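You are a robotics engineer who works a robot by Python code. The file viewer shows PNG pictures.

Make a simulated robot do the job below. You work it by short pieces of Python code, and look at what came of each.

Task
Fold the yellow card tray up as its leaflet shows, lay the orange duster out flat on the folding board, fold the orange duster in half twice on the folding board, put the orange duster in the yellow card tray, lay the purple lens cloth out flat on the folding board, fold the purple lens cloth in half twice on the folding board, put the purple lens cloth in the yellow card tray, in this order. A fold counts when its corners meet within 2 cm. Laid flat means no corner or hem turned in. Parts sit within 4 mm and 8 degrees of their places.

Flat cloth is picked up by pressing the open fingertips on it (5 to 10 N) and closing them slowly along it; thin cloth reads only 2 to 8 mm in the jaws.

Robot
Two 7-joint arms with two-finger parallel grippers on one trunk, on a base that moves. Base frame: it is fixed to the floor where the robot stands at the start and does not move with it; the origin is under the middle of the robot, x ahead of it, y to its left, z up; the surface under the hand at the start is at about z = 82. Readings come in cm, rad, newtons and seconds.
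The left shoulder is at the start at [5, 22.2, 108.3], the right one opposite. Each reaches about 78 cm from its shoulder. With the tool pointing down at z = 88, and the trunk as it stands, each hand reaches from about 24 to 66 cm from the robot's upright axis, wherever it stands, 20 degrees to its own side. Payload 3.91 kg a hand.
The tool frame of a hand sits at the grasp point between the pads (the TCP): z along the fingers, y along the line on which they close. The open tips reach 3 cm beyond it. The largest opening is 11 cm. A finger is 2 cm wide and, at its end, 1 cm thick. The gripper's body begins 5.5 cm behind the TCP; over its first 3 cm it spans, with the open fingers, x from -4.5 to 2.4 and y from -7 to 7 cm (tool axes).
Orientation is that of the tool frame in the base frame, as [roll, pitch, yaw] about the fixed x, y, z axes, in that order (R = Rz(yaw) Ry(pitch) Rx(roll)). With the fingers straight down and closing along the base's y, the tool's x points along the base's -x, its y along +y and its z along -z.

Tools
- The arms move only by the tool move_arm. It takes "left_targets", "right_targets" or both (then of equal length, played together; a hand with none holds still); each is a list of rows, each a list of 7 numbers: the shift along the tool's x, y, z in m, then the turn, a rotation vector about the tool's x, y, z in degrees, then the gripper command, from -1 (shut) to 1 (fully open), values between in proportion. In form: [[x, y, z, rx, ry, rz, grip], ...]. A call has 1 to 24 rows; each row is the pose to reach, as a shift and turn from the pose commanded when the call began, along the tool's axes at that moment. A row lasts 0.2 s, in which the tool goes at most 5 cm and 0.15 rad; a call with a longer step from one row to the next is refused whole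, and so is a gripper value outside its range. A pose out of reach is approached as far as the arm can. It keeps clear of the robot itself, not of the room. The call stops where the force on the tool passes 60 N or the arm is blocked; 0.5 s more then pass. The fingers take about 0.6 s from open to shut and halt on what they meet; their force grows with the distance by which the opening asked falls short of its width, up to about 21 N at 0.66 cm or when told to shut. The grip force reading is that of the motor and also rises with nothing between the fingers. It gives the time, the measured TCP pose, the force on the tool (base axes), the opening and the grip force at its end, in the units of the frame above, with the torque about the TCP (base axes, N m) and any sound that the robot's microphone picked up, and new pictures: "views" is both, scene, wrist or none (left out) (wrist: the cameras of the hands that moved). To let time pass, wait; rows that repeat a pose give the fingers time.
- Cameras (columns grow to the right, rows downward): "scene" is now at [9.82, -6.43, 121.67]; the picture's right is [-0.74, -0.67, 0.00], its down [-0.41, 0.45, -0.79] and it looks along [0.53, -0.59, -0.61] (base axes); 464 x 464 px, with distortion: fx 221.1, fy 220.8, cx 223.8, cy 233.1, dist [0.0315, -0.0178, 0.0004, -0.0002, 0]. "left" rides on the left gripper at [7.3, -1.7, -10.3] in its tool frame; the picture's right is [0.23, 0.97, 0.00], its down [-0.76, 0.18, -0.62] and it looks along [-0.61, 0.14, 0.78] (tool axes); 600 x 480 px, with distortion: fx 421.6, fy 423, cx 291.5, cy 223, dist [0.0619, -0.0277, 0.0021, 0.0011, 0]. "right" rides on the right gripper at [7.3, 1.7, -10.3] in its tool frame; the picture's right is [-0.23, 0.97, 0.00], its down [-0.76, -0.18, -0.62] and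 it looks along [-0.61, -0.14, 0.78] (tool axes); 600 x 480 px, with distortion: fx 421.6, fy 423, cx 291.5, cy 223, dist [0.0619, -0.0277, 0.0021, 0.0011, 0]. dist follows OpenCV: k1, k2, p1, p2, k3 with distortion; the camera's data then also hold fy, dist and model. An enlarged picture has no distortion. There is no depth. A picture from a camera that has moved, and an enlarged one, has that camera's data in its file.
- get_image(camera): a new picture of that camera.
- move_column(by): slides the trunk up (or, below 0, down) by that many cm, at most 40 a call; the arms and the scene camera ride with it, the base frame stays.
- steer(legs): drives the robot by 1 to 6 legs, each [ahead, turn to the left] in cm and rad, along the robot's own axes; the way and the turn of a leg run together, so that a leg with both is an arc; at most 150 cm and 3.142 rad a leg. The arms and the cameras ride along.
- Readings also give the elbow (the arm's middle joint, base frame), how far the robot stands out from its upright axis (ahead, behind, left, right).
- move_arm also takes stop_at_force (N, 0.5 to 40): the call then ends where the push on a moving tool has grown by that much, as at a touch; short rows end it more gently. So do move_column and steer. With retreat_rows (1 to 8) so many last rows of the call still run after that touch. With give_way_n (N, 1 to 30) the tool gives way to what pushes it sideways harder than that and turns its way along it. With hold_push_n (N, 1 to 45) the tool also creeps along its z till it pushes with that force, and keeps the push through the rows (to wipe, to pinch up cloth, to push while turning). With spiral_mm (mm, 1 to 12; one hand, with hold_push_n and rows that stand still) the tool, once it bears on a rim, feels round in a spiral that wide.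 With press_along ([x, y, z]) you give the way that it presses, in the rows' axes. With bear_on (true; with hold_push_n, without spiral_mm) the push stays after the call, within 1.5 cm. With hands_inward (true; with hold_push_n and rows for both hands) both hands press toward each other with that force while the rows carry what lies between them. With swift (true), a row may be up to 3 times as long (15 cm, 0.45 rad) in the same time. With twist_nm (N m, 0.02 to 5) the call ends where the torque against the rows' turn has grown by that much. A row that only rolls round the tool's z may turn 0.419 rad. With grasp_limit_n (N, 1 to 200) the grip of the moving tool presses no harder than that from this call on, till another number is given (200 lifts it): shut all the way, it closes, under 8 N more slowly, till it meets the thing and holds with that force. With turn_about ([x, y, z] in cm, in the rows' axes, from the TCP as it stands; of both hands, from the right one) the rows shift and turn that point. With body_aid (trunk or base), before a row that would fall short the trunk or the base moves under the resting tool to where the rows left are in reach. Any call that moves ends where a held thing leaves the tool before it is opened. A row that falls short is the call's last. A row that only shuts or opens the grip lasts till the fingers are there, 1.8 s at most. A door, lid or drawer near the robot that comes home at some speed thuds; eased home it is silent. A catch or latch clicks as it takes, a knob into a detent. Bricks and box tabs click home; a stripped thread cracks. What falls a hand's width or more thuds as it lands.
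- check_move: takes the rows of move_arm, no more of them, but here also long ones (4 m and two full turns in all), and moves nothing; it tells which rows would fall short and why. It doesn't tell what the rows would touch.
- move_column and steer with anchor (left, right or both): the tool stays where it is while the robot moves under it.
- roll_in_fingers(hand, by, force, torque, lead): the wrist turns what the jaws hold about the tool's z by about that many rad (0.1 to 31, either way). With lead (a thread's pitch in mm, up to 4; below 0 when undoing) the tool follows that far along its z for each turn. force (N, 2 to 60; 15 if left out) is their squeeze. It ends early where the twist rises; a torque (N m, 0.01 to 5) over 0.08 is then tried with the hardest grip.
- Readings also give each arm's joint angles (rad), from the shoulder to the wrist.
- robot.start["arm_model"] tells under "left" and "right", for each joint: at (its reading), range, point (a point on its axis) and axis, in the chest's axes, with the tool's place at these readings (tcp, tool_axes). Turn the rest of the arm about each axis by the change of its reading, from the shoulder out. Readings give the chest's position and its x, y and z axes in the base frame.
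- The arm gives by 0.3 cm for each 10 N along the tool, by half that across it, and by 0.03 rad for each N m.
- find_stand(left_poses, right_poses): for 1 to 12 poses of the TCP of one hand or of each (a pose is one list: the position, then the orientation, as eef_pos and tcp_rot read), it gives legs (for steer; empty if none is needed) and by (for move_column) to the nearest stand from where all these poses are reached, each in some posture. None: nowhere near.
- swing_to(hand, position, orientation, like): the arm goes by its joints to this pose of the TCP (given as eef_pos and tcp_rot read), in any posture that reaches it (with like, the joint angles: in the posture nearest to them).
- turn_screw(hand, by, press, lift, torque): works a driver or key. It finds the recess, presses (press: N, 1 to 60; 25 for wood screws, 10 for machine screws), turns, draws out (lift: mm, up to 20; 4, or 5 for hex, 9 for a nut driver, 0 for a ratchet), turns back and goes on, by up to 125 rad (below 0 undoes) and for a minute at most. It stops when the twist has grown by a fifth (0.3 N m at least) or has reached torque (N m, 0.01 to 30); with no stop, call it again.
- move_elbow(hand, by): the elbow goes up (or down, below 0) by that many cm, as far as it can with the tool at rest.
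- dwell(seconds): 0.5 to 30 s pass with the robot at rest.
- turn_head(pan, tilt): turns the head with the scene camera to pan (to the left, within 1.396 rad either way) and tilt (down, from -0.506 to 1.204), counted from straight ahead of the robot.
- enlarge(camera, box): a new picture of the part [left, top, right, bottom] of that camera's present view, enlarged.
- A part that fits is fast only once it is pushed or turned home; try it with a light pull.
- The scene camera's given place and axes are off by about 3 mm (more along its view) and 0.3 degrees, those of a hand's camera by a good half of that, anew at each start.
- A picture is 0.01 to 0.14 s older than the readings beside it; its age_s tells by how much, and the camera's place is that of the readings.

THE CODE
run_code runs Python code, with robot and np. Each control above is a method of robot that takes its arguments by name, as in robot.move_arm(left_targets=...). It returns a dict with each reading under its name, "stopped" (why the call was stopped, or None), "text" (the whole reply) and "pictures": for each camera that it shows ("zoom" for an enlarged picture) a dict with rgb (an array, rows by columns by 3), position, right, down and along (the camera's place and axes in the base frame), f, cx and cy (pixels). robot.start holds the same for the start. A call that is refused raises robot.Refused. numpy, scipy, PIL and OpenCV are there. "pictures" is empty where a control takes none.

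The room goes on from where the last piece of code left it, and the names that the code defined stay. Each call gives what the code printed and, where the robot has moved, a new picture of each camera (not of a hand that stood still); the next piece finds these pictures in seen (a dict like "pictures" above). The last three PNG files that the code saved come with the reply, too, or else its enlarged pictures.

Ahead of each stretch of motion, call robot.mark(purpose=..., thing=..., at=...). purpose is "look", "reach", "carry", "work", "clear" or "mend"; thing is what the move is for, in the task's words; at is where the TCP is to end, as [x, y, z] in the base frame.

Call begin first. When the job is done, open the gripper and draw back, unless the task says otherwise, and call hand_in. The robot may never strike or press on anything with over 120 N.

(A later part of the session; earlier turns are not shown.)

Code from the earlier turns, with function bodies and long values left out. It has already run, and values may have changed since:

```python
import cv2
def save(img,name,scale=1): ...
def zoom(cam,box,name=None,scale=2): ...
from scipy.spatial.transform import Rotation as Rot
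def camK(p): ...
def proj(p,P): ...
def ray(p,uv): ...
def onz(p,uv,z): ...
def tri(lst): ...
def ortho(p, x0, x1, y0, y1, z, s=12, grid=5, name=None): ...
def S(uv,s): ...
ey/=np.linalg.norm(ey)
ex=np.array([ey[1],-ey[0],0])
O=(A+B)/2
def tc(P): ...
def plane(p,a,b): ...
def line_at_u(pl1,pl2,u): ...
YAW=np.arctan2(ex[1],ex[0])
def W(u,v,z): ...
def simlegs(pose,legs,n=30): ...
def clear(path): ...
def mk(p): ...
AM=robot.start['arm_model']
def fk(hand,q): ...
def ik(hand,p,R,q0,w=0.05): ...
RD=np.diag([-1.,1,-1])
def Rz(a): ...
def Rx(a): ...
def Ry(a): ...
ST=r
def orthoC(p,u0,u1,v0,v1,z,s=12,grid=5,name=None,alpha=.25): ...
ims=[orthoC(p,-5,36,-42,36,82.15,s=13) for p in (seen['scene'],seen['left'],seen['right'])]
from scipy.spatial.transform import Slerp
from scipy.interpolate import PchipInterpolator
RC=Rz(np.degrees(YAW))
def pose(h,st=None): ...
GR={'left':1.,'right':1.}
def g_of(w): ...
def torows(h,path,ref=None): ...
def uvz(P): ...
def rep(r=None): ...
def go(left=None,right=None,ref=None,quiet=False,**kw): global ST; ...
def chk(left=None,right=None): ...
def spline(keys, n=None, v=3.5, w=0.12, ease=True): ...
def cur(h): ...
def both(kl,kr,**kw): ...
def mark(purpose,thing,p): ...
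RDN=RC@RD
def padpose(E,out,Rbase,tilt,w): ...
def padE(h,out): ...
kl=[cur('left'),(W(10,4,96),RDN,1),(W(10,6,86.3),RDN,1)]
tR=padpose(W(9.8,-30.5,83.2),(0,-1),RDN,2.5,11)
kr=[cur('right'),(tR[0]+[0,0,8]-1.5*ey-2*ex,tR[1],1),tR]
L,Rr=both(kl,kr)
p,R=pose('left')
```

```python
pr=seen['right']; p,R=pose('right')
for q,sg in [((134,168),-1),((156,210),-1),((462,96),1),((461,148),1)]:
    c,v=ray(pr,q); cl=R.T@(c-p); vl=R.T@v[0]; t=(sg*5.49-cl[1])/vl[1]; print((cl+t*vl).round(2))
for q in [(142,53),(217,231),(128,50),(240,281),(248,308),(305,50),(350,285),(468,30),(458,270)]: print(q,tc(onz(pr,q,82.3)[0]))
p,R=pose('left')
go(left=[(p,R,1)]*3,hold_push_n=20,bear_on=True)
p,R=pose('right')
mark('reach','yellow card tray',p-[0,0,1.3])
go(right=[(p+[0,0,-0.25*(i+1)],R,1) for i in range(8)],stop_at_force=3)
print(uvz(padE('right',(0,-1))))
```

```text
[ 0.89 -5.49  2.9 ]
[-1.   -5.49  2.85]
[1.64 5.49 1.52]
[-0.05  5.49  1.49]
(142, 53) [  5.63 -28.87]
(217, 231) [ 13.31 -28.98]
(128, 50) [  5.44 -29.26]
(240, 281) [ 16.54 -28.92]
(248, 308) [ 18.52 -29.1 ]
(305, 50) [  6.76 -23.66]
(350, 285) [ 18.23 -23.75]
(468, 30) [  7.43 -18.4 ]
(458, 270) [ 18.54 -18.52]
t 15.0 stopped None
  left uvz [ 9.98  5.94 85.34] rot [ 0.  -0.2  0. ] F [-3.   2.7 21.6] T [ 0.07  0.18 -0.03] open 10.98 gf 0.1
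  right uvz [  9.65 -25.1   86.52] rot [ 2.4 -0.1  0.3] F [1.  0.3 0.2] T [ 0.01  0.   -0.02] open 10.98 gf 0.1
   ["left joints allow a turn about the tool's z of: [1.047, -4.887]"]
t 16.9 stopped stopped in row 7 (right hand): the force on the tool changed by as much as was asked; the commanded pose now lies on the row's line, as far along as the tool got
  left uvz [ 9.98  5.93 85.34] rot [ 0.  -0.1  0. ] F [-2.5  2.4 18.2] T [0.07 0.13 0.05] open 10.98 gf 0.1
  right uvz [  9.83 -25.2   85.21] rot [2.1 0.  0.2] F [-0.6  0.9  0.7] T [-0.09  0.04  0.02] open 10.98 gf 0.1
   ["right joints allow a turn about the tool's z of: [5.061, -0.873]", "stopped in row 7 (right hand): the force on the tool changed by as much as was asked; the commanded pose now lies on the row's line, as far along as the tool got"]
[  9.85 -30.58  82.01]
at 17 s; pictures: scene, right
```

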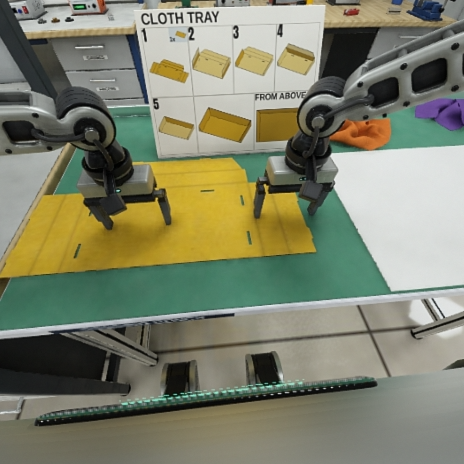

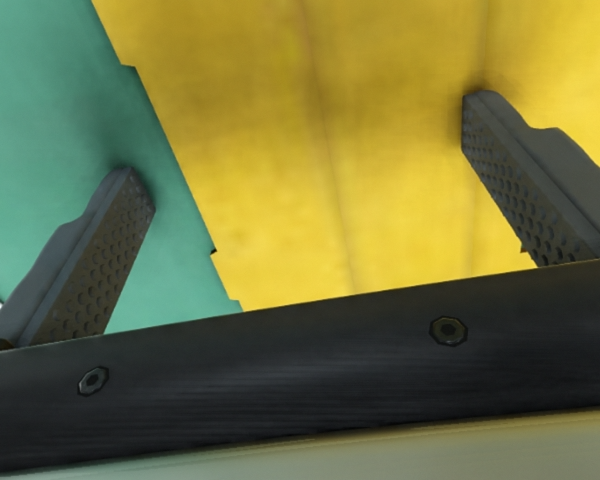

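```python
p,R=pose('right')
mark('work','yellow card tray',p+1.3*ey)
go(right=[(p+ey*d+[0,0,0.02],R,1) for d in [0.4,0.75,0.95,1.1,1.2,1.3,1.4,1.5,1.6,1.7,1.8,1.9]],stop_at_force=5)
print(uvz(padE('right',(0,-1))))
zoom('right',[60,110,260,270],'a.png',1.5)
zoom('scene',[270,170,340,240],'b.png',2)
```

```text
t 20.0 stopped stopped in row 12 (right hand): the force on the tool changed by as much as was asked; the commanded pose now lies on the row's line, as far along as the tool got
  left uvz [ 9.98  5.93 85.34] rot [ 0.  -0.1  0. ] F [-2.5  3.3 20.6] T [0.11 0.12 0.  ] open 10.98 gf 0.1
  right uvz [  9.67 -23.57  85.29] rot [2.1 0.  0.2] F [-0.2 -1.6  0.3] T [-0.04  0.   -0.05] open 10.98 gf 0.1
   ["right joints allow a turn about the tool's z of: [5.061, -0.873]", "stopped in row 12 (right hand): the force on the tool changed by as much as was asked; the commanded pose now lies on the row's line, as far along as the tool got"]
[  9.69 -28.95  82.09]
at 20 s; pictures: scene, right, a.png, b.png
```

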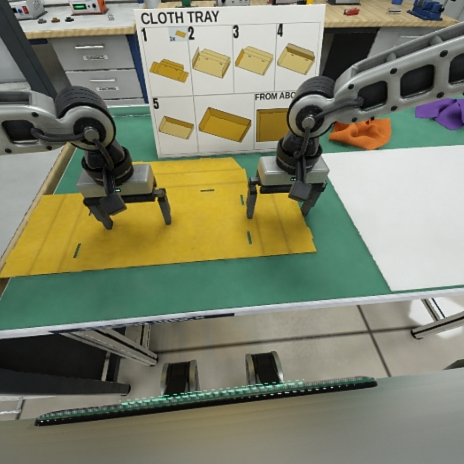

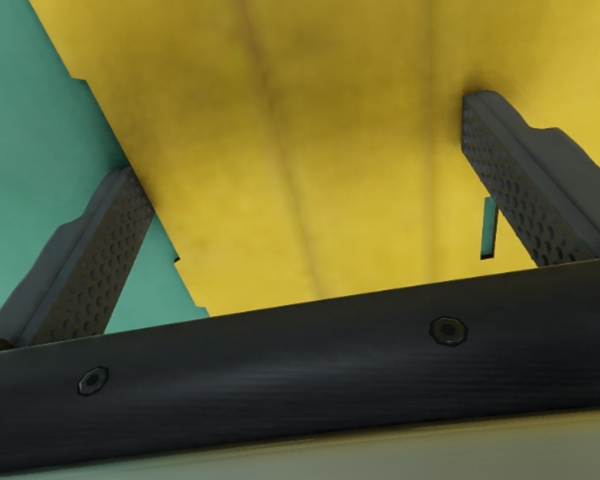

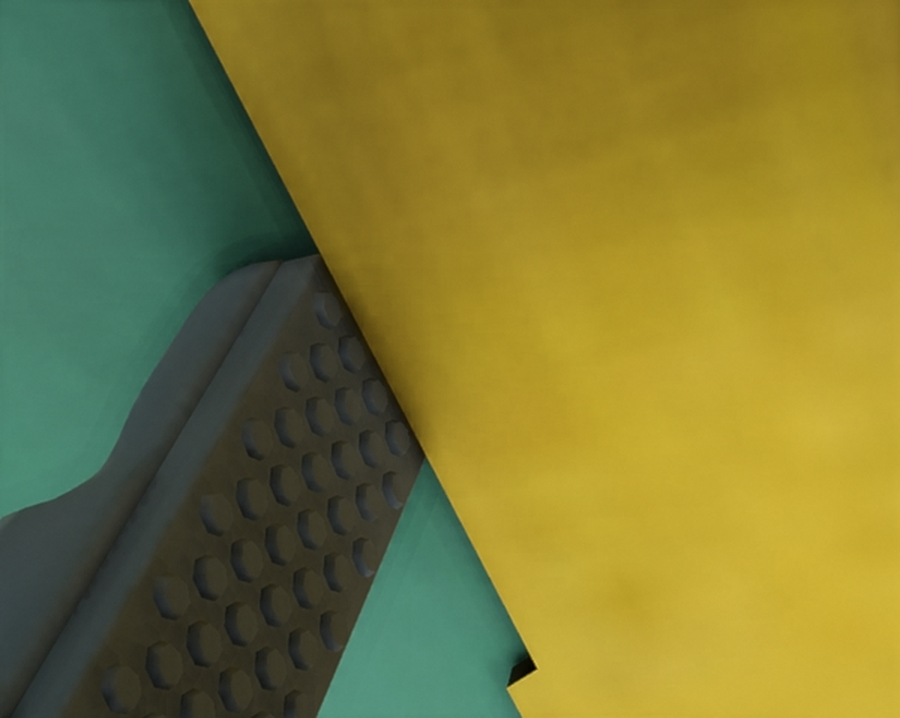

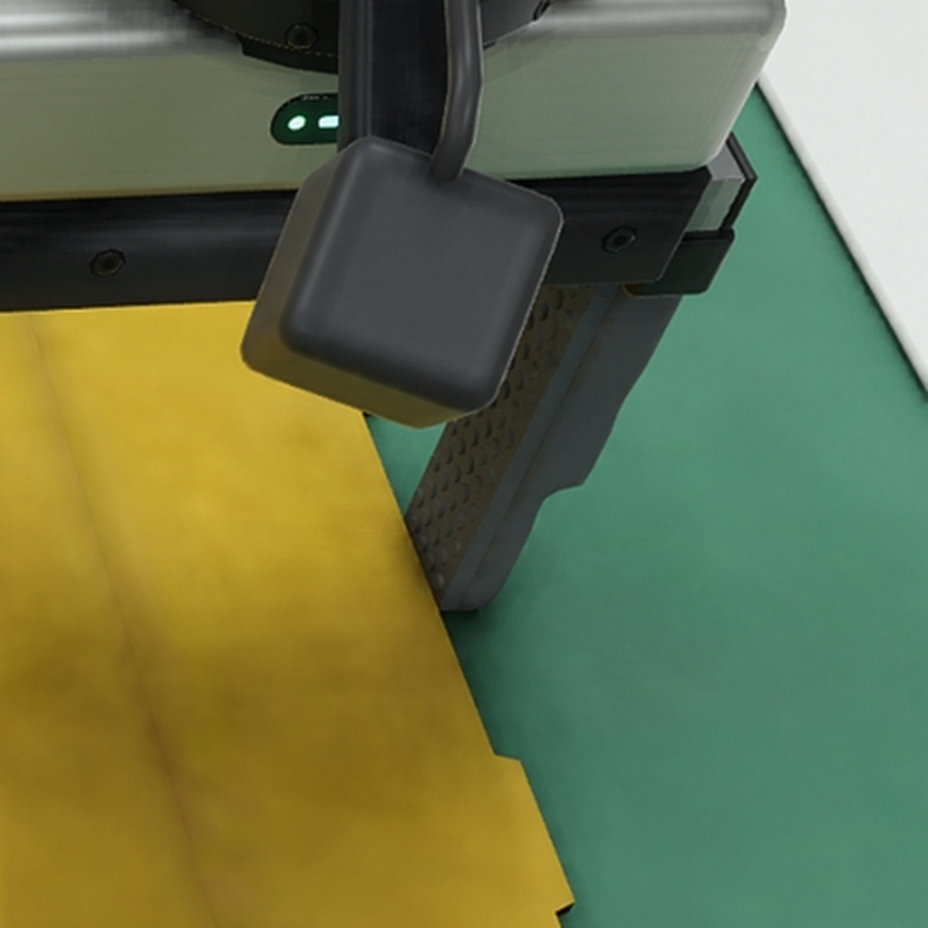

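```python
E0=padE('right',(0,-1)); p0,R0=pose('right')
Lf=5.15
def arcshift(b,L=Lf,t=0.15):
    b=np.radians(b); return L*np.cos(b)+t*np.sin(b)-L, L*np.sin(b)-t*np.cos(b)+t
outR=-ey
rows=[(p0-outR*0.12+[0,0,-0.04],R0,1)]
for b in [1,4,9,15,22,29,35]:
    ds,dh=arcshift(b); rows.append((p0+outR*(ds-0.14)+[0,0,dh-0.04],R0,1))
mark('work','yellow card tray',rows[-1][0])
go(right=rows)
print(uvz(padE('right',(0,-1))))
zoom('scene',[230,150,340,260],'b.png',2)
```

```text
t 22.0 stopped None
  left uvz [ 9.98  5.93 85.34] rot [ 0.  -0.1  0. ] F [-3.   5.1 20.2] T [0.02 0.15 0.02] open 10.98 gf 0.1
  right uvz [  9.71 -23.06  88.18] rot [1.4 0.2 0.1] F [  0.1 -11.2   1.5] T [-0.45 -0.04 -0.01] open 10.98 gf 0.1
   ["right joints allow a turn about the tool's z of: [5.061, -0.873]"]
[  9.71 -28.48  85.05]
at 22 s; pictures: scene, right, b.png
```

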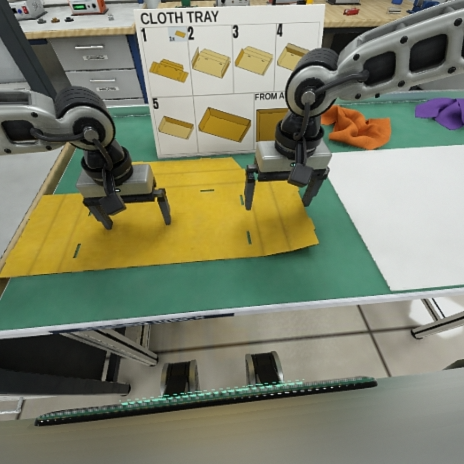

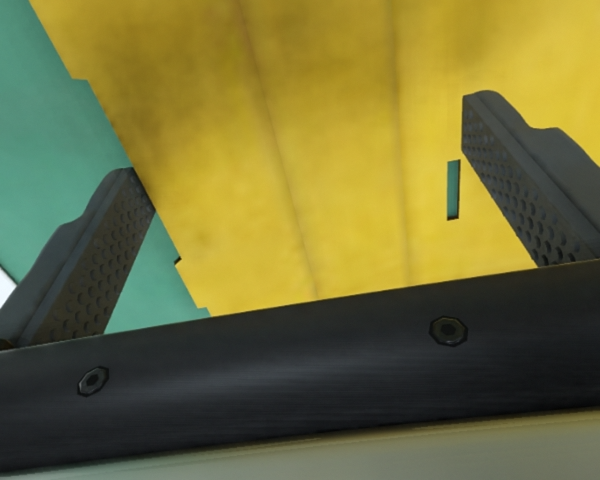

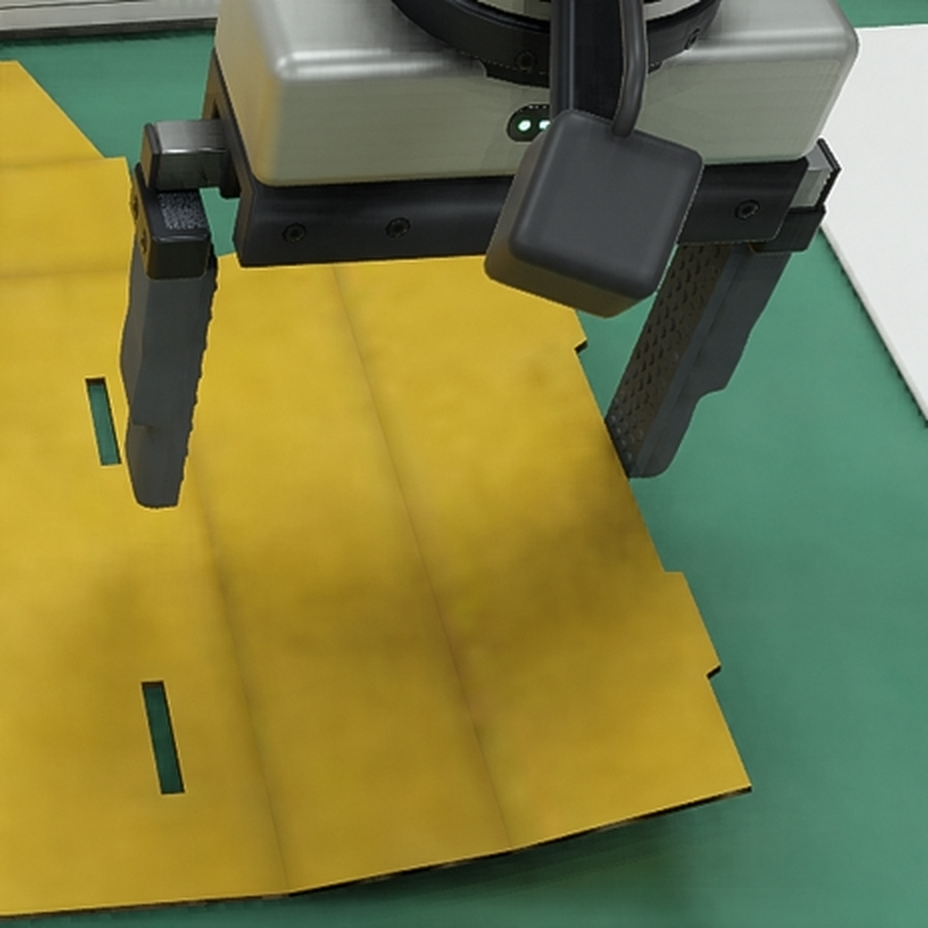

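```python
zz=zoom('scene',[230,150,340,260])
def onu(p,uv,u):
    c,v=ray(p,uv); t=(u+O@ex-c@ex)/(v@ex); return c+v*t[:,None]
def onv(p,uv,v0):
    c,v=ray(p,uv); t=(v0+O@ey-c@ey)/(v@ey); return c+v*t[:,None]
u0=tc(onz(zz,S((288,892),2),82.3)[0])[0]; print(u0)
pts=[uvz(onu(zz,S(q,2),u0)[0]) for q in [(5,912),(288,892),(510,849),(750,787)]]
print(np.array(pts))
for a,b in zip(pts[:-1],pts[1:]): print(np.degrees(np.arctan2(b[2]-a[2],a[1]-b[1])).round(1),np.linalg.norm(b-a).round(2))
print(ST['right_joint angles'],ST['left_joint angles'])
```

```text
-0.29
[[ -0.29 -12.74  82.54]
 [ -0.29 -19.19  82.31]
 [ -0.29 -24.07  83.37]
 [ -0.29 -28.95  85.14]]
-2.0 6.45
12.3 4.99
19.9 5.19
[-1.073, 2.566, 0.909, 1.895, -1.246, 1.089, -2.044] [1.676, 0.7, -1.833, 1.883, -1.555, 1.36, -1.969]
at 22 s; pictures: 043_zoom.png
```

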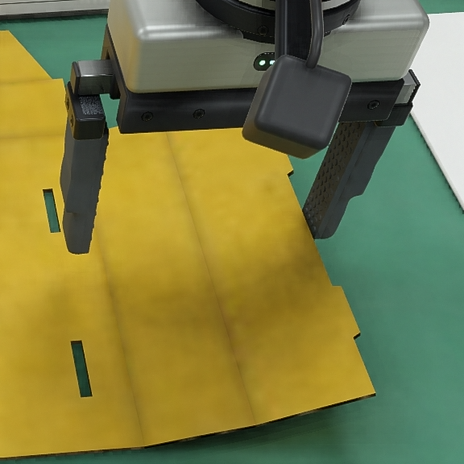

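```python
CMD={'right':(rows[-1][0],rows[-1][1]),'left':None}
def go(left=None,right=None,quiet=False,**kw):
    global ST
    a={}
    for h,path in (('left',left),('right',right)):
        if path is not None: a[h+'_targets']=torows(h,path,CMD[h])
    ST=robot.move_arm(**a,**kw)
    for h,path in (('left',left),('right',right)):
        if path is not None:
            GR[h]=path[-1][2]
            CMD[h]=None if (ST['stopped'] or 'hold_push_n' in kw or 'give_way_n' in kw or 'short' in ST['text']) else (path[-1][0],path[-1][1])
    if not quiet: rep()
    return ST
def chk(left=None,right=None):
    a={}
    if left is not None: a['left_targets']=torows('left',left,CMD['left'])
    if right is not None: a['right_targets']=torows('right',right,CMD['right'])
    r=robot.check_move(**a); print(r['text']); return r
def cur(h):
    p,R=CMD[h] if CMD[h] is not None else pose(h); return (p,R,GR[h])
class Wall:
    def __init__(s,hand,out,c1,Rbase): s.hand=hand;s.out=out;s.c1=c1;s.Rb=Rbase;s.o=RC@np.array([out[0],out[1],0.])
    def P(s,ss,h): return s.c1+s.o*ss+np.array([0,0,h])
    def pose(s,ss,h,tilt,w): return padpose(s.P(ss,h),s.out,s.Rb,tilt,w)
    def now(s):
        E=padE(s.hand,s.out); return np.round([(E-s.c1)@s.o,E[2]-s.c1[2]],2)
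WR=Wall('right',(0,-1),W(9.7,-18.7,82.15),RDN)
print(WR.now())
rad=np.radians
A=[WR.pose(Rr_*np.cos(rad(f)),Rr_*np.sin(rad(f)),2.5,11) for f,Rr_ in [(22,9.7),(29,9.75),(37,9.8),(45,9.8),(52,9.8),(58,9.8),(62,9.75)]]
chk(right=A)
mark('work','yellow card tray',A[-1][0])
go(right=A)
print(WR.now())
zz=zoom('scene',[220,130,350,270],'b.png',2)
```

```text
[9.78 2.9 ]
right hand would fall short: row 6, 7 (row 6: joint 1, 2 at its end (1 is at the shoulder); short by 1.1 cm and 0.0 rad; another posture of the arm reaches the last pose; with body_aid the robot looks for a place from which the rows are in reach)
t 24.0 stopped None
  left uvz [ 9.98  5.93 85.34] rot [ 0.  -0.1  0. ] F [-2.8  2.9 20.6] T [0.11 0.12 0.04] open 10.98 gf 0.0
  right uvz [  9.79 -19.41  93.05] rot [ 2.8 -0.2  0.1] F [-0.5  0.2 -0.3] T [ 0.01  0.02 -0.03] open 10.98 gf 0.1
   ['right hand out of reach, approached as far as the arm can: row 6 (row 6: joint 1, 2 at its end (1 is at the shoulder); short by 1.1 cm and 0.0 rad)', "right joints allow a turn about the tool's z of: [4.887, -1.047]"]
[6.05 7.64]
at 24 s; pictures: scene, right, b.png
```

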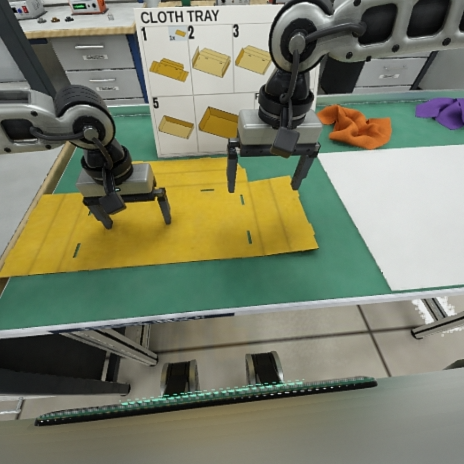

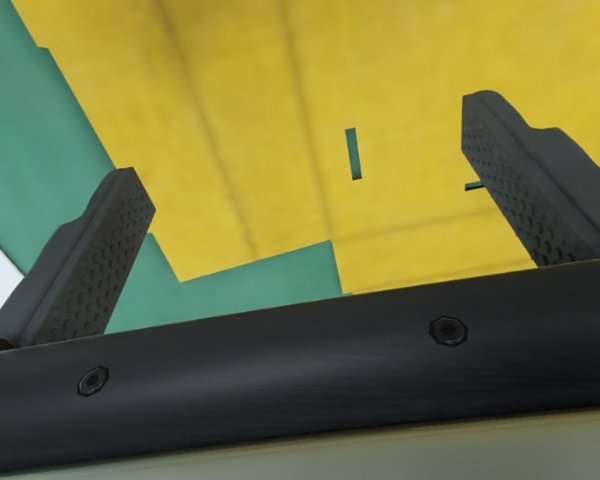

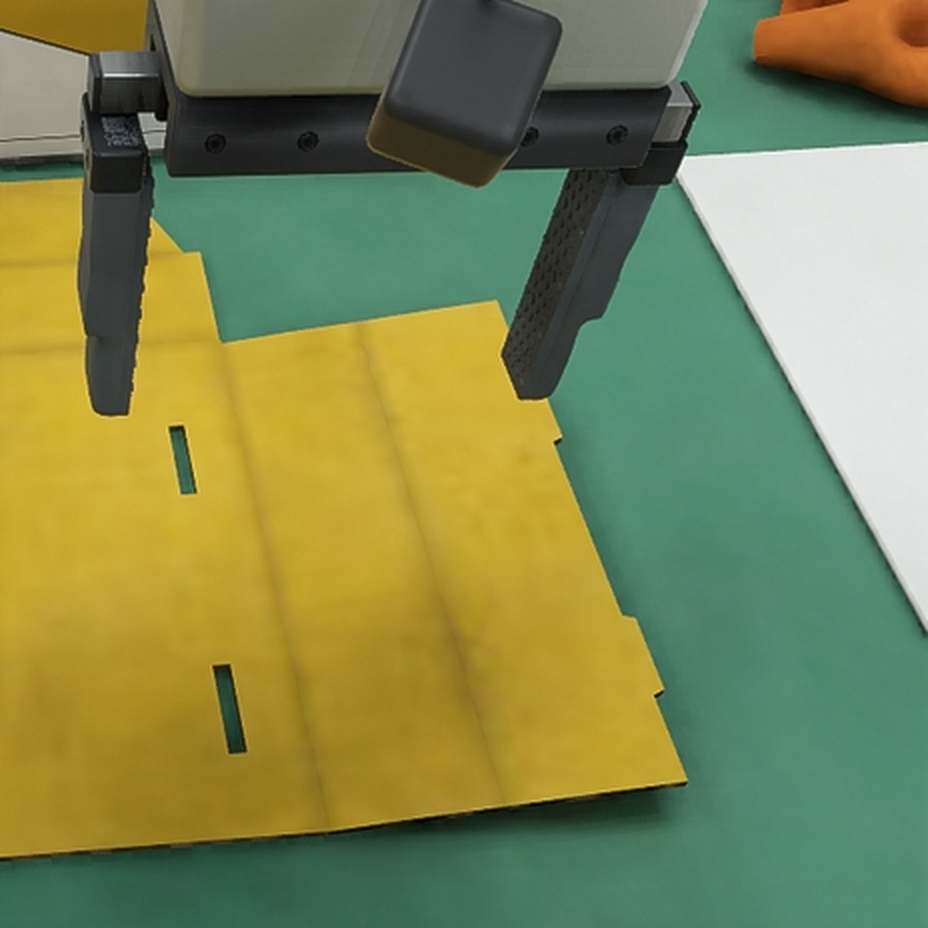

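```python
def profile(zz,pts,sc=2,base=None):
    # pts: near-edge pixels: far base point, crease1, crease2, edge
    a=onz(zz,S(pts[0],sc),82.3)[0]; b=onz(zz,S(pts[1],sc),82.3)[0]
    d=(b-a)/np.linalg.norm(b-a); n=np.cross(d,[0,0,1.])
    out=[]
    for q in pts[1:]:
        c,v=ray(zz,S(q,sc)); X=c+v[0]*((b-c)@n/(v[0]@n)); out.append([(X-b)@d,X[2]-82.3])
    out=np.array(out); dd=np.diff(out,axis=0)
    print('c1',uvz(b),'pts',out.round(2).tolist(),'abs ang',np.degrees(np.arctan2(dd[:,1],dd[:,0])).round(1),'len',np.linalg.norm(dd,axis=1).round(2))
profile(zz,[(3,856),(328,830),(505,806),(687,782)])
print(tc(onz(zz,S((238,753),2),82.3)[0]),tc(onz(zz,S((178,426),2),82.3)[0]))
def chest(st=None):
    st=st or ST; return np.array(st['chest position']),np.array(st['chest axes']).T
def ikw(hand,p,R,q0,w=0.05):
    c,Rc=chest(); return ik(hand,Rc.T@(p-c),Rc.T@R,np.array(q0,float),w)
print(ST['right_joint angles'])
print(np.array(AM['right']['axis']).round(2))
qR=np.array(ST['right_joint angles']); 
qflip=qR.copy(); qflip[0]+=np.pi; qflip[1]=np.pi-qR[1]; qflip[2]-=np.pi
print(qflip,fk('right',qR)[0],fk('right',qflip)[0],fk('right',qR)[2][3],fk('right',qflip)[2][3])
for ss,h,t,w in [(10.5,0,2.5,11),(5,9,0,11),(4.7,2.5,-30,0.3),(0,3,0,6),(-3,3,0,6)]:
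    P_=WR.pose(ss,h,t,w); q,e=ikw('right',P_[0],P_[1],[1.7,0.7,-1.8,1.9,-1.5,1.3,-2.0]); print(ss,h,q.round(2),round(e,2),fk('right',q)[2][3].round(1))
```

```text
c1 [ -0.26 -19.17  82.3 ] pts [[-0.0, 0.0], [5.04, 0.57], [10.19, 1.12]] abs ang [6.5 6. ] len [5.07 5.18]
[  2.6  -17.05] [ 16.35 -17.28]
[-1.15, 2.562, 1.189, 1.861, -1.253, 1.297, -1.97]
[[ 0.   -1.    0.  ]
 [-1.    0.    0.07]
 [ 0.03 -0.9   0.43]
 [-0.55  0.34  0.76]
 [ 0.68  0.72  0.16]
 [-0.73  0.68 -0.  ]
 [ 0.   -0.   -1.  ]]
[ 1.99159265  0.57959265 -1.95259265  1.861      -1.253       1.297
 -1.97      ] [ 41.56041631 -10.69140383 -14.95861333] [ 41.5652234  -10.68288673 -14.95468417] [ 28.96651389 -36.96704236   9.9112111 ] [ 28.97093428 -36.9590264    9.91441495]
10.5 0 [ 1.69  0.74 -1.84  1.9  -1.53  1.32 -2.  ] 0.0 [ 28.2 -40.8   2.2]
5 9 [ 1.84  0.55 -1.74  1.82 -1.35  1.5  -1.9 ] 0.0 [ 30.5 -36.1   6.8]
4.7 2.5 [ 1.79  0.3  -1.98  1.72 -1.52  1.72 -1.79] 0.0 [ 33.4 -29.4   5.5]
0 3 [ 1.73  0.46 -1.8   1.8  -1.46  1.39 -1.84] 0.0 [ 32.2 -33.8   4. ]
-3 3 [ 1.73  0.37 -1.79  1.74 -1.45  1.39 -1.8 ] 0.0 [ 33.2 -31.1   4. ]
at 24 s; pictures: none, as the robot has not moved
```

```python
tg=WR.pose(11.5,8,0,11)
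qT,e=ikw('right',tg[0],tg[1],[1.7,0.7,-1.8,1.9,-1.5,1.3,-2.0]); print(qT.round(2),e)
c,Rc=chest()
for t in np.linspace(0,1,11):
    P_,R_,pts=fk('right',qR+(qT-qR)*t); print(round(t,1),uvz(c+Rc@P_),(RC.T@Rc@R_[:,2]).round(2),uvz(c+Rc@pts[3]))
```

```text
[ 1.84  0.75 -1.76  1.9  -1.39  1.5  -2.02] 2.810115997491096e-05
0.0 [  9.79 -19.47  93.12] [ 0.01  0.05 -1.  ] [ -2.89 -45.73 117.96]
0.1 [ 12.65 -31.77  96.89] [ 0.11 -0.09 -0.99] [ -9.02 -50.37 122.02]
0.2 [ 11.53 -42.38  99.71] [ 0.15 -0.14 -0.98] [-15.8  -54.38 122.84]
0.3 [  8.45 -49.55  99.68] [ 0.16 -0.09 -0.98] [-21.66 -57.54 120.53]
0.4 [  5.91 -52.29  96.95] [ 0.16  0.04 -0.99] [-25.22 -59.67 115.94]
0.5 [  5.34 -50.6   93.24] [ 0.15  0.2  -0.97] [-25.71 -60.66 110.5 ]
0.6 [  6.54 -45.43  90.5 ] [ 0.11  0.35 -0.93] [-23.13 -60.48 105.85]
0.7 [  8.21 -38.42  89.65] [ 0.04  0.42 -0.91] [-18.29 -59.16 103.39]
0.8 [  9.2  -31.51  90.31] [-0.03  0.39 -0.92] [-12.54 -56.83 103.97]
0.9 [  9.41 -26.53  91.58] [-0.06  0.24 -0.97] [ -7.46 -53.65 107.66]
1.0 [  9.7  -24.7   93.15] [ 0. -0. -1.] [ -4.44 -49.81 113.82]
at 24 s; pictures: none, as the robot has not moved
```

```python
tg=WR.pose(13,8.5,0,11)
qT,e=ikw('right',tg[0],tg[1],[1.7,0.7,-1.8,1.9,-1.5,1.3,-2.0])
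def eul(R): return [float(x) for x in Rot.from_matrix(R).as_euler('xyz')]
mark('mend','yellow card tray',tg[0])
try:
    ST=robot.swing_to(hand='right',position=[float(x) for x in tg[0]],orientation=eul(tg[1]),like=[float(x) for x in qT]); CMD['right']=None; rep(); print(ST['right_joint angles'],ST['right_elbow'])
except robot.Refused as e: print('refused',e)
```

```text
t 30.0 stopped None
  left uvz [ 9.99  5.93 85.34] rot [ 0.  -0.1  0. ] F [-3.8  2.8 18.5] T [ 0.09  0.11 -0.04] open 10.97 gf 0.1
  right uvz [  9.72 -26.21  93.69] rot [0.  0.  0.2] F [ 0.5  0.  -0.5] T [-0.04 -0.02 -0.02] open 10.98 gf 0.0
[1.792, 0.799, -1.696, 1.909, -1.414, 1.552, -2.047] [26.58, -75.51, 112.8]
at 30 s; pictures: scene, right
```

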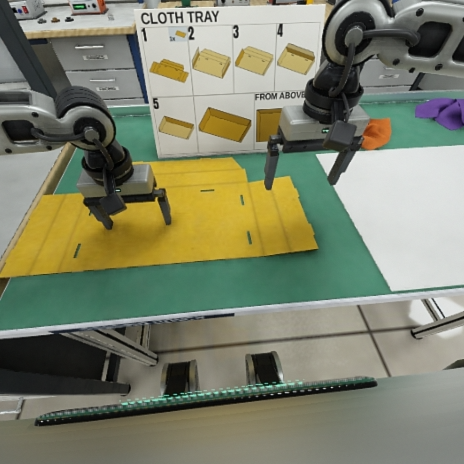

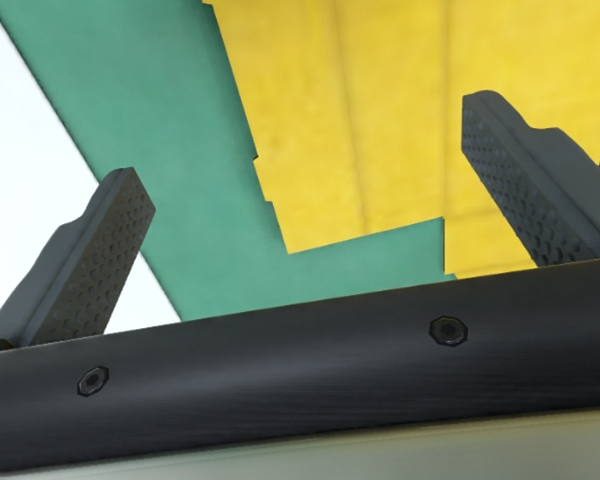

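```python
def runall(hand,path,**kw):
    for i in range(0,len(path),24):
        r=go(**{hand:path[i:i+24]},quiet=(i+24<len(path)),**kw)
        if r['stopped']: rep(); break
    return r
def ok(hand,path):
    t=robot.check_move(**{hand+'_targets':torows(hand,path[:24],CMD[hand])})['text']
    if 'every row is in reach' not in t: print(t); return False
    return True
A=spline([cur('right'),WR.pose(11.6,2.5,2.5,11),WR.pose(11.0,0.5,2.5,11),WR.pose(10.5,0.15,2.5,11)],v=2.5)
for f,ov in [(7,1.05),(11,1.05),(17,1.05),(24,1.05),(31,1.05),(38,1.05),(45,1.05),(51,1.1),(57,1.3),(62,1.6)]:
    A.append(WR.pose(9.95*np.cos(rad(f)),9.95*np.sin(rad(f))-ov,2.5,11))
print(len(A))
if ok('right',A):
    mark('work','yellow card tray',A[-1][0])
    go(right=A); print(WR.now())
zz=zoom('scene',[220,130,350,270],'b.png',2)
```

```text
16
t 33.6 stopped None
  left uvz [ 9.99  5.92 85.34] rot [ 0.  -0.1  0. ] F [-2.9  4.1 21. ] T [ 0.08  0.16 -0.01] open 10.97 gf 0.2
  right uvz [  9.79 -18.04  92.74] rot [ 2.1 -0.3 -0.2] F [ 0.6 -2.1  2.4] T [-0.15 -0.03 -0.02] open 10.98 gf 0.0
   ["right joints allow a turn about the tool's z of: [5.236, -1.047]"]
[4.71 7.39]
at 34 s; pictures: scene, right, b.png
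```

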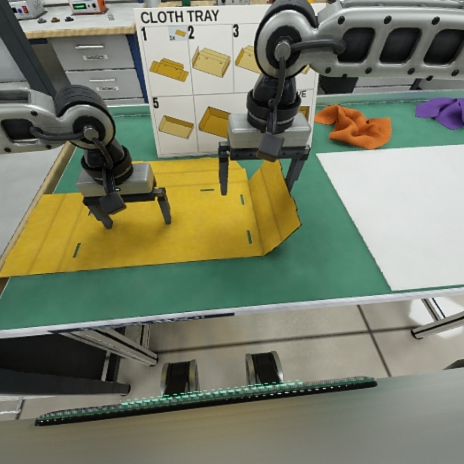

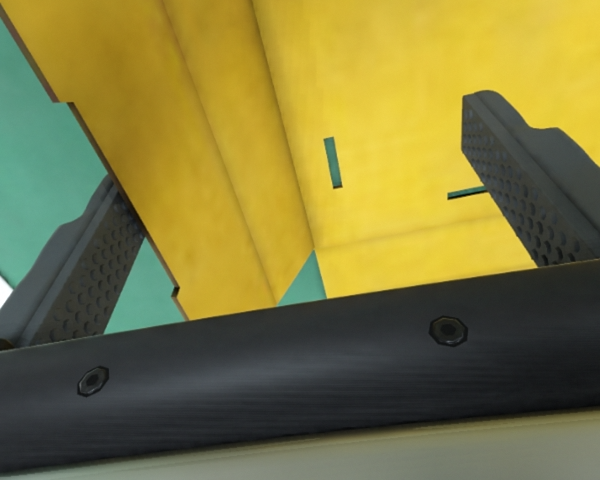

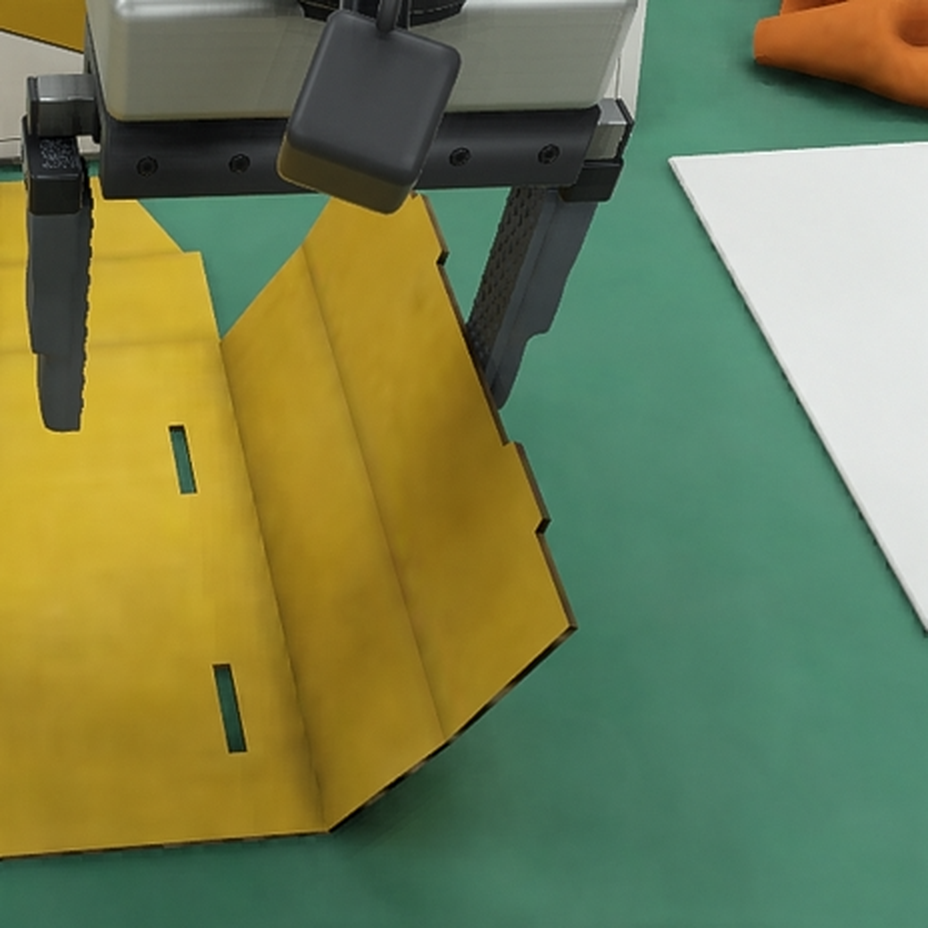

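```python
profile(zz,[(3,856),(328,829),(446,738),(571,627)])
```

```text
c1 [ -0.23 -19.19  82.3 ] pts [[0.0, 0.0], [2.51, 4.36], [4.59, 8.88]] abs ang [60.1 65.3] len [5.03 4.97]
at 34 s; pictures: none, as the robot has not moved
```

```python
Lw=5.12
def ridge(a): return np.array([Lw*np.cos(rad(a)),Lw*np.sin(rad(a))])
def onflap(a,psi,r,off):
    d=np.array([np.cos(rad(psi)),np.sin(rad(psi))]); n=np.array([d[1],-d[0]])  # n: toward the flap's back
    return ridge(a)+r*d+off*n
def kinkpath(Wl):
    K=[Wl.pose(4.75,6.6,2,8.5),Wl.pose(4.8,5.7,1,5.8),Wl.pose(4.8,5.1,0,3.6),Wl.pose(4.65,4.85,0,2.3),Wl.pose(4.3,4.65,0,1.4),Wl.pose(3.95,4.5,-2,0.8)]
    for a,psi in [(45,98),(42,104),(39,111),(37,117),(35,122)]:
        K.append(Wl.pose(*onflap(a,psi,0.8,0.3),90-psi,0.6))
    return K
K=kinkpath(WR)
if ok('right',K):
    mark('work','yellow card tray',K[-1][0])
    go(right=K); print(WR.now())
zz=zoom('scene',[190,130,320,270],'b.png',2)
```

```text
t 36.1 stopped None
  left uvz [ 9.99  5.92 85.34] rot [ 0.  -0.1  0. ] F [-2.8  3.9 19.3] T [ 0.01  0.16 -0.04] open 10.97 gf 0.0
  right uvz [  9.73 -20.97  88.42] rot [-32.1  -0.3  -0.5] F [ 0.3 -0.8  2.9] T [ 0.07 -0.01  0.01] open 0.66 gf 1.8
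   ["right joints allow a turn about the tool's z of: [4.887, -1.222]"]
[4.14 3.9 ]
at 36 s; pictures: scene, right, b.png
```

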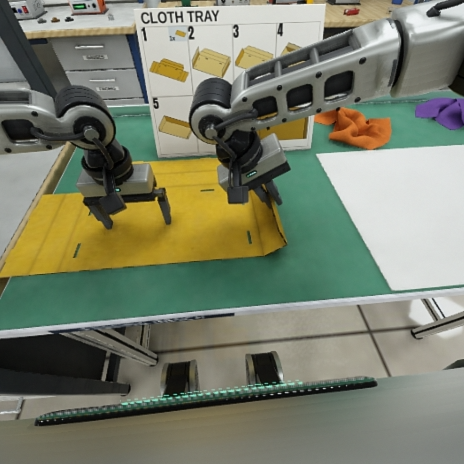

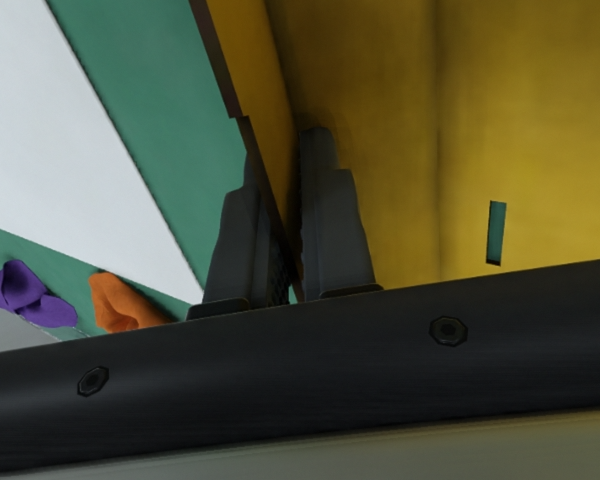

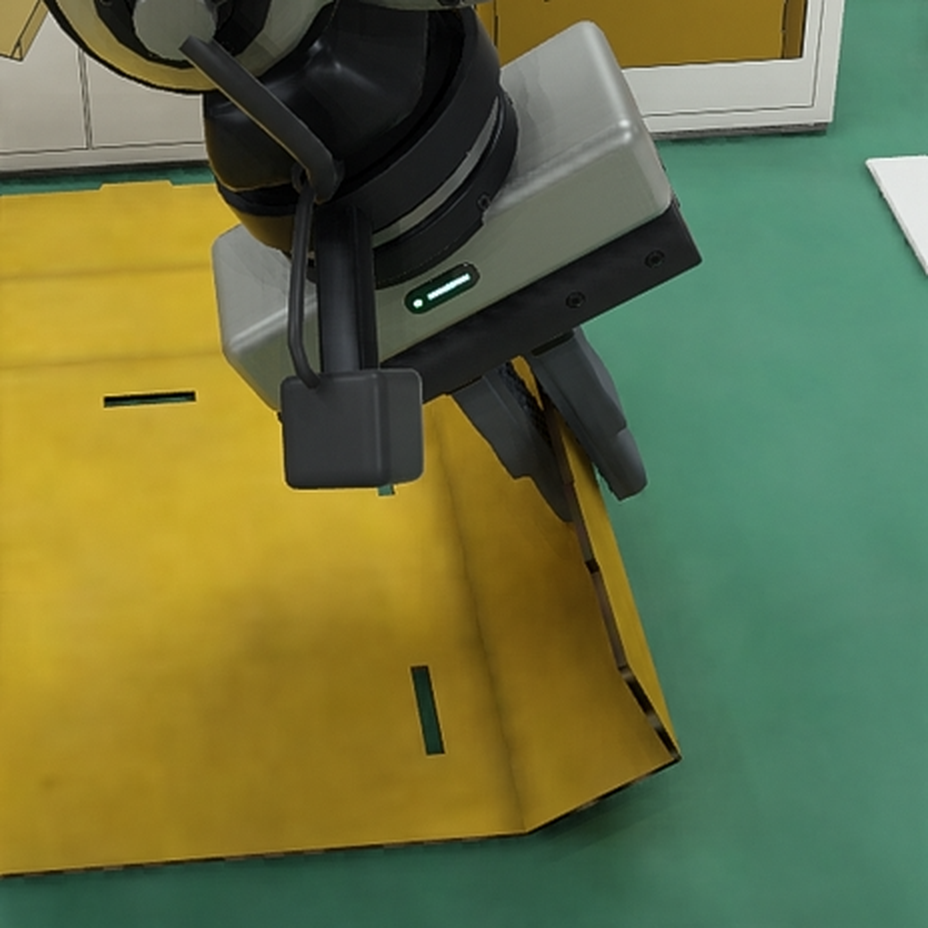

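```python
profile(zz,[(3,875),(524,831),(676,757),(622,673)])
def overpath(Wl,tilt=-28):
    K=[Wl.pose(*onflap(37,122,2.2,0.3),tilt-3,1.3),Wl.pose(*onflap(40,126,3.4,0.2),tilt,2.2)]
    for a,psi in [(42,135),(44,147),(46,160),(48,173),(50,186),(50,198),(50,208)]:
        K.append(Wl.pose(*onflap(a,psi,3.7,0.15),tilt,2.6))
    return K
K=overpath(WR)
if ok('right',K):
    mark('work','yellow card tray',K[-1][0])
    go(right=K); print(WR.now())
zz=zoom('scene',[190,130,320,270],'b.png',2)
```

```text
c1 [ -0.24 -19.15  82.3 ] pts [[0.0, -0.0], [3.67, 3.37], [1.33, 7.52]] abs ang [ 42.6 119.3] len [4.98 4.76]
t 38.3 stopped None
  left uvz [ 9.99  5.92 85.34] rot [ 0.  -0.2  0. ] F [-2.6  2.8 19.8] T [ 0.2   0.14 -0.01] open 10.97 gf 0.0
  right uvz [  9.61 -16.09  86.56] rot [-28.4  -0.1   0. ] F [-0.3 -0.9  3.2] T [-0.09  0.03  0.03] open 2.64 gf 0.9
   ["right joints allow a turn about the tool's z of: [4.887, -1.222]"]
[-0.02  2.4 ]
at 38 s; pictures: scene, right, b.png
```

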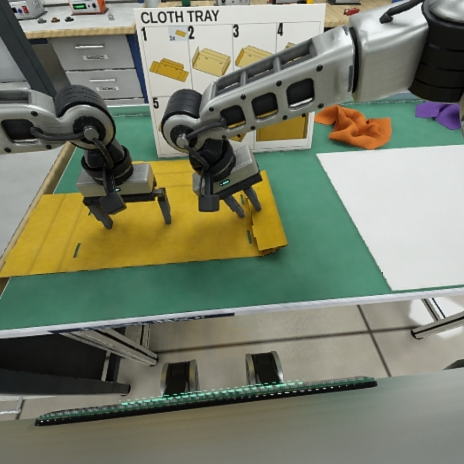

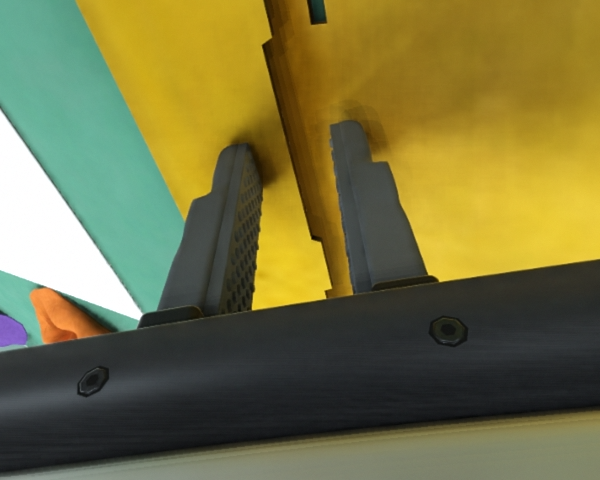

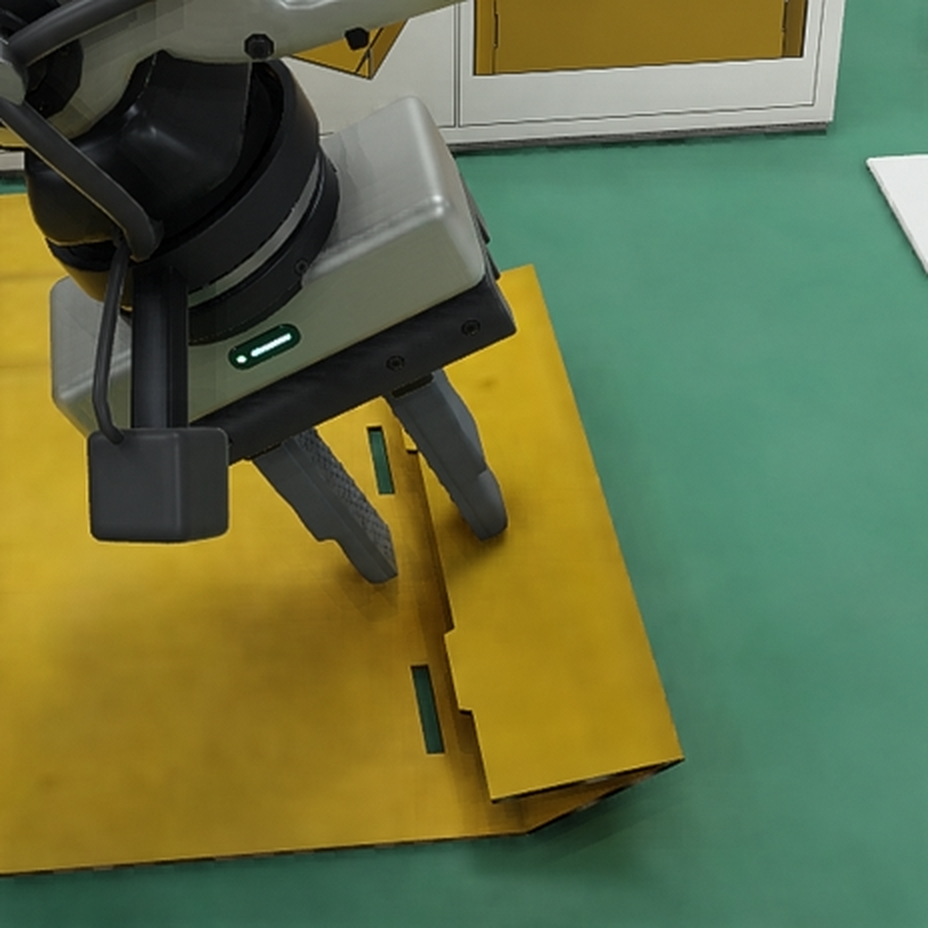

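```python
profile(zz,[(3,872),(524,831),(682,760),(492,798)])
def raisepath(Wl,a0=42):
    K=spline([cur(Wl.hand),Wl.pose(1.0,5.3,-19,4.5),Wl.pose(3.8,6.0,-8,7.5),Wl.pose(5.0,4.2,0,9.5),Wl.pose(4.7,1.9,0,9.5)],v=2.2,w=0.12)
    for a in [a0+2,a0+10,a0+19,a0+28,a0+37,87,92]:
        rr=ridge(a); K.append(Wl.pose(rr[0]+0.1,min(rr[1]-1.7,2.7),0,9.5-(a-a0)/(92-a0)*3.5))
    return K
K=raisepath(WR); print(len(K))
if ok('right',K):
    mark('work','yellow card tray',K[-1][0])
    go(right=K); print(WR.now())
zz=zoom('scene',[190,130,320,270],'b.png',2)
```

```text
c1 [ -0.26 -19.12  82.3 ] pts [[-0.0, 0.0], [3.85, 3.23], [-1.19, 1.99]] abs ang [  39.9 -166.3] len [5.03 5.19]
15
t 41.8 stopped None
  left uvz [10.    5.93 85.34] rot [ 0.  -0.2  0. ] F [-3.6  2.6 21. ] T [ 0.06  0.14 -0.06] open 10.97 gf 0.0
  right uvz [  9.87 -15.85  87.73] rot [-0.4 -0.4 -0.3] F [ 1.2 -3.1  1.6] T [-0.17  0.01 -0.01] open 6.08 gf 2.1
   ["right joints allow a turn about the tool's z of: [4.887, -1.047]"]
[0.21 2.6 ]
at 42 s; pictures: scene, right, b.png
```

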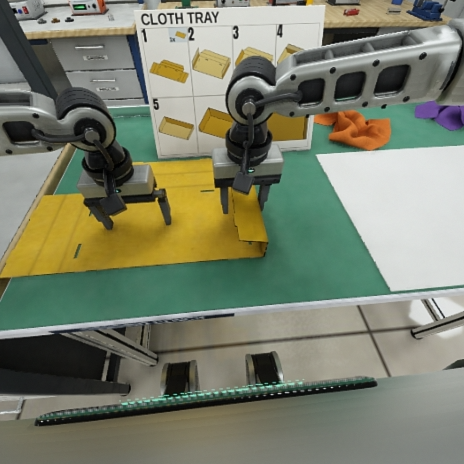

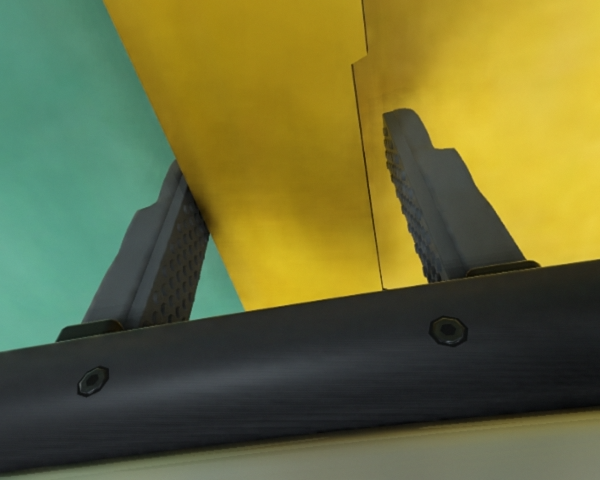

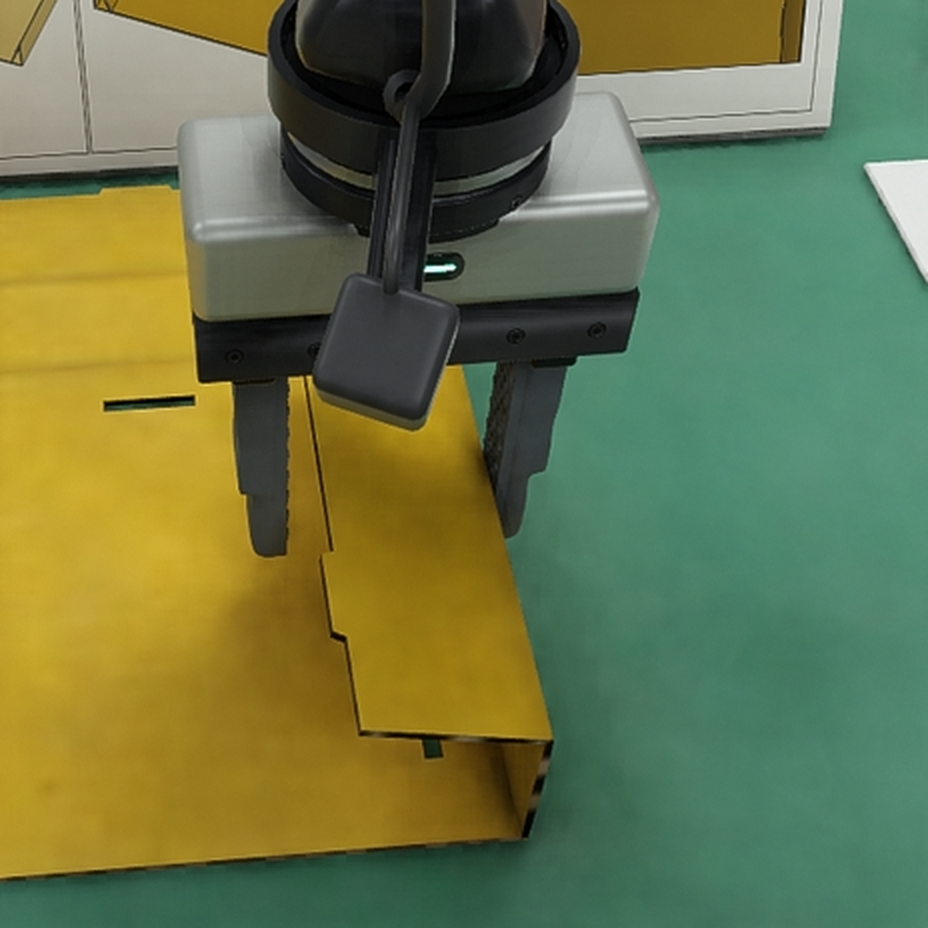

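```python
profile(zz,[(3,878),(526,837),(553,740),(359,732)])
```

```text
c1 [ -0.32 -19.23  82.3 ] pts [[0.0, 0.0], [-0.04, 5.06], [-5.19, 6.12]] abs ang [ 90.5 168.4] len [5.06 5.25]
at 42 s; pictures: none, as the robot has not moved
```

```python
def straddle(Wl,a,psi,tilt,r=3.8,gap=0.0,off=0.17):
    Ei=onflap(a,psi,r,off); y=np.array([np.cos(rad(tilt)),-np.sin(rad(tilt))])
    n=np.array([np.sin(rad(a)),-np.cos(rad(a))])
    w=(0.17+gap-Ei@n)/(y@n); Eo=Ei+w*y
    return Wl.pose(Eo[0],Eo[1],tilt,w),(Eo.round(2),round(w,2))
K=[WR.pose(-0.1,3.2,6,7.0),WR.pose(-0.45,3.8,12,7.0),WR.pose(-0.72,4.15,18,6.6),WR.pose(-0.72,4.15,19,5.4),WR.pose(-0.72,4.15,19,4.3)]
for a,psi,t in [(101,189,16),(99,200,13),(97,211,10),(95,222,7),(94,232,4),(93,239,2),(93,244,1),(93,248,0),(93,250,0)]:
    P_,inf=straddle(WR,a,psi,t); K.append(P_); print(a,psi,inf)
if ok('right',K):
    mark('work','yellow card tray',K[-1][0])
    go(right=K); print(WR.now())
zz=zoom('scene',[190,130,320,270],'b.png',2)
```

```text
101 189 (array([-0.48,  3.37]), np.float64(4.45))
99 200 (array([-0.3 ,  2.96]), np.float64(4.24))
97 211 (array([-0.15,  2.6 ]), np.float64(3.88))
95 222 (array([-0.03,  2.27]), np.float64(3.38))
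94 232 (array([0.03, 2.02]), np.float64(2.87))
93 239 (array([0.07, 1.86]), np.float64(2.45))
93 244 (array([0.08, 1.73]), np.float64(2.17))
93 248 (array([0.08, 1.65]), np.float64(1.93))
93 250 (array([0.09, 1.6 ]), np.float64(1.81))
t 44.9 stopped None
  left uvz [10.    5.93 85.34] rot [-0.  -0.4  0. ] F [ 0.8  0.6 18.1] T [0.29 0.07 0.02] open 10.97 gf 0.1
  right uvz [  9.69 -17.72  87.35] rot [ 0.7 -0.2 -0.1] F [-3.7  2.1 16.1] T [ 0.26  0.16 -0.08] open 2.08 gf 8.4
   ["right joints allow a turn about the tool's z of: [4.887, -1.047]"]
[0.02 2.19]
at 45 s; pictures: scene, right, b.png
```

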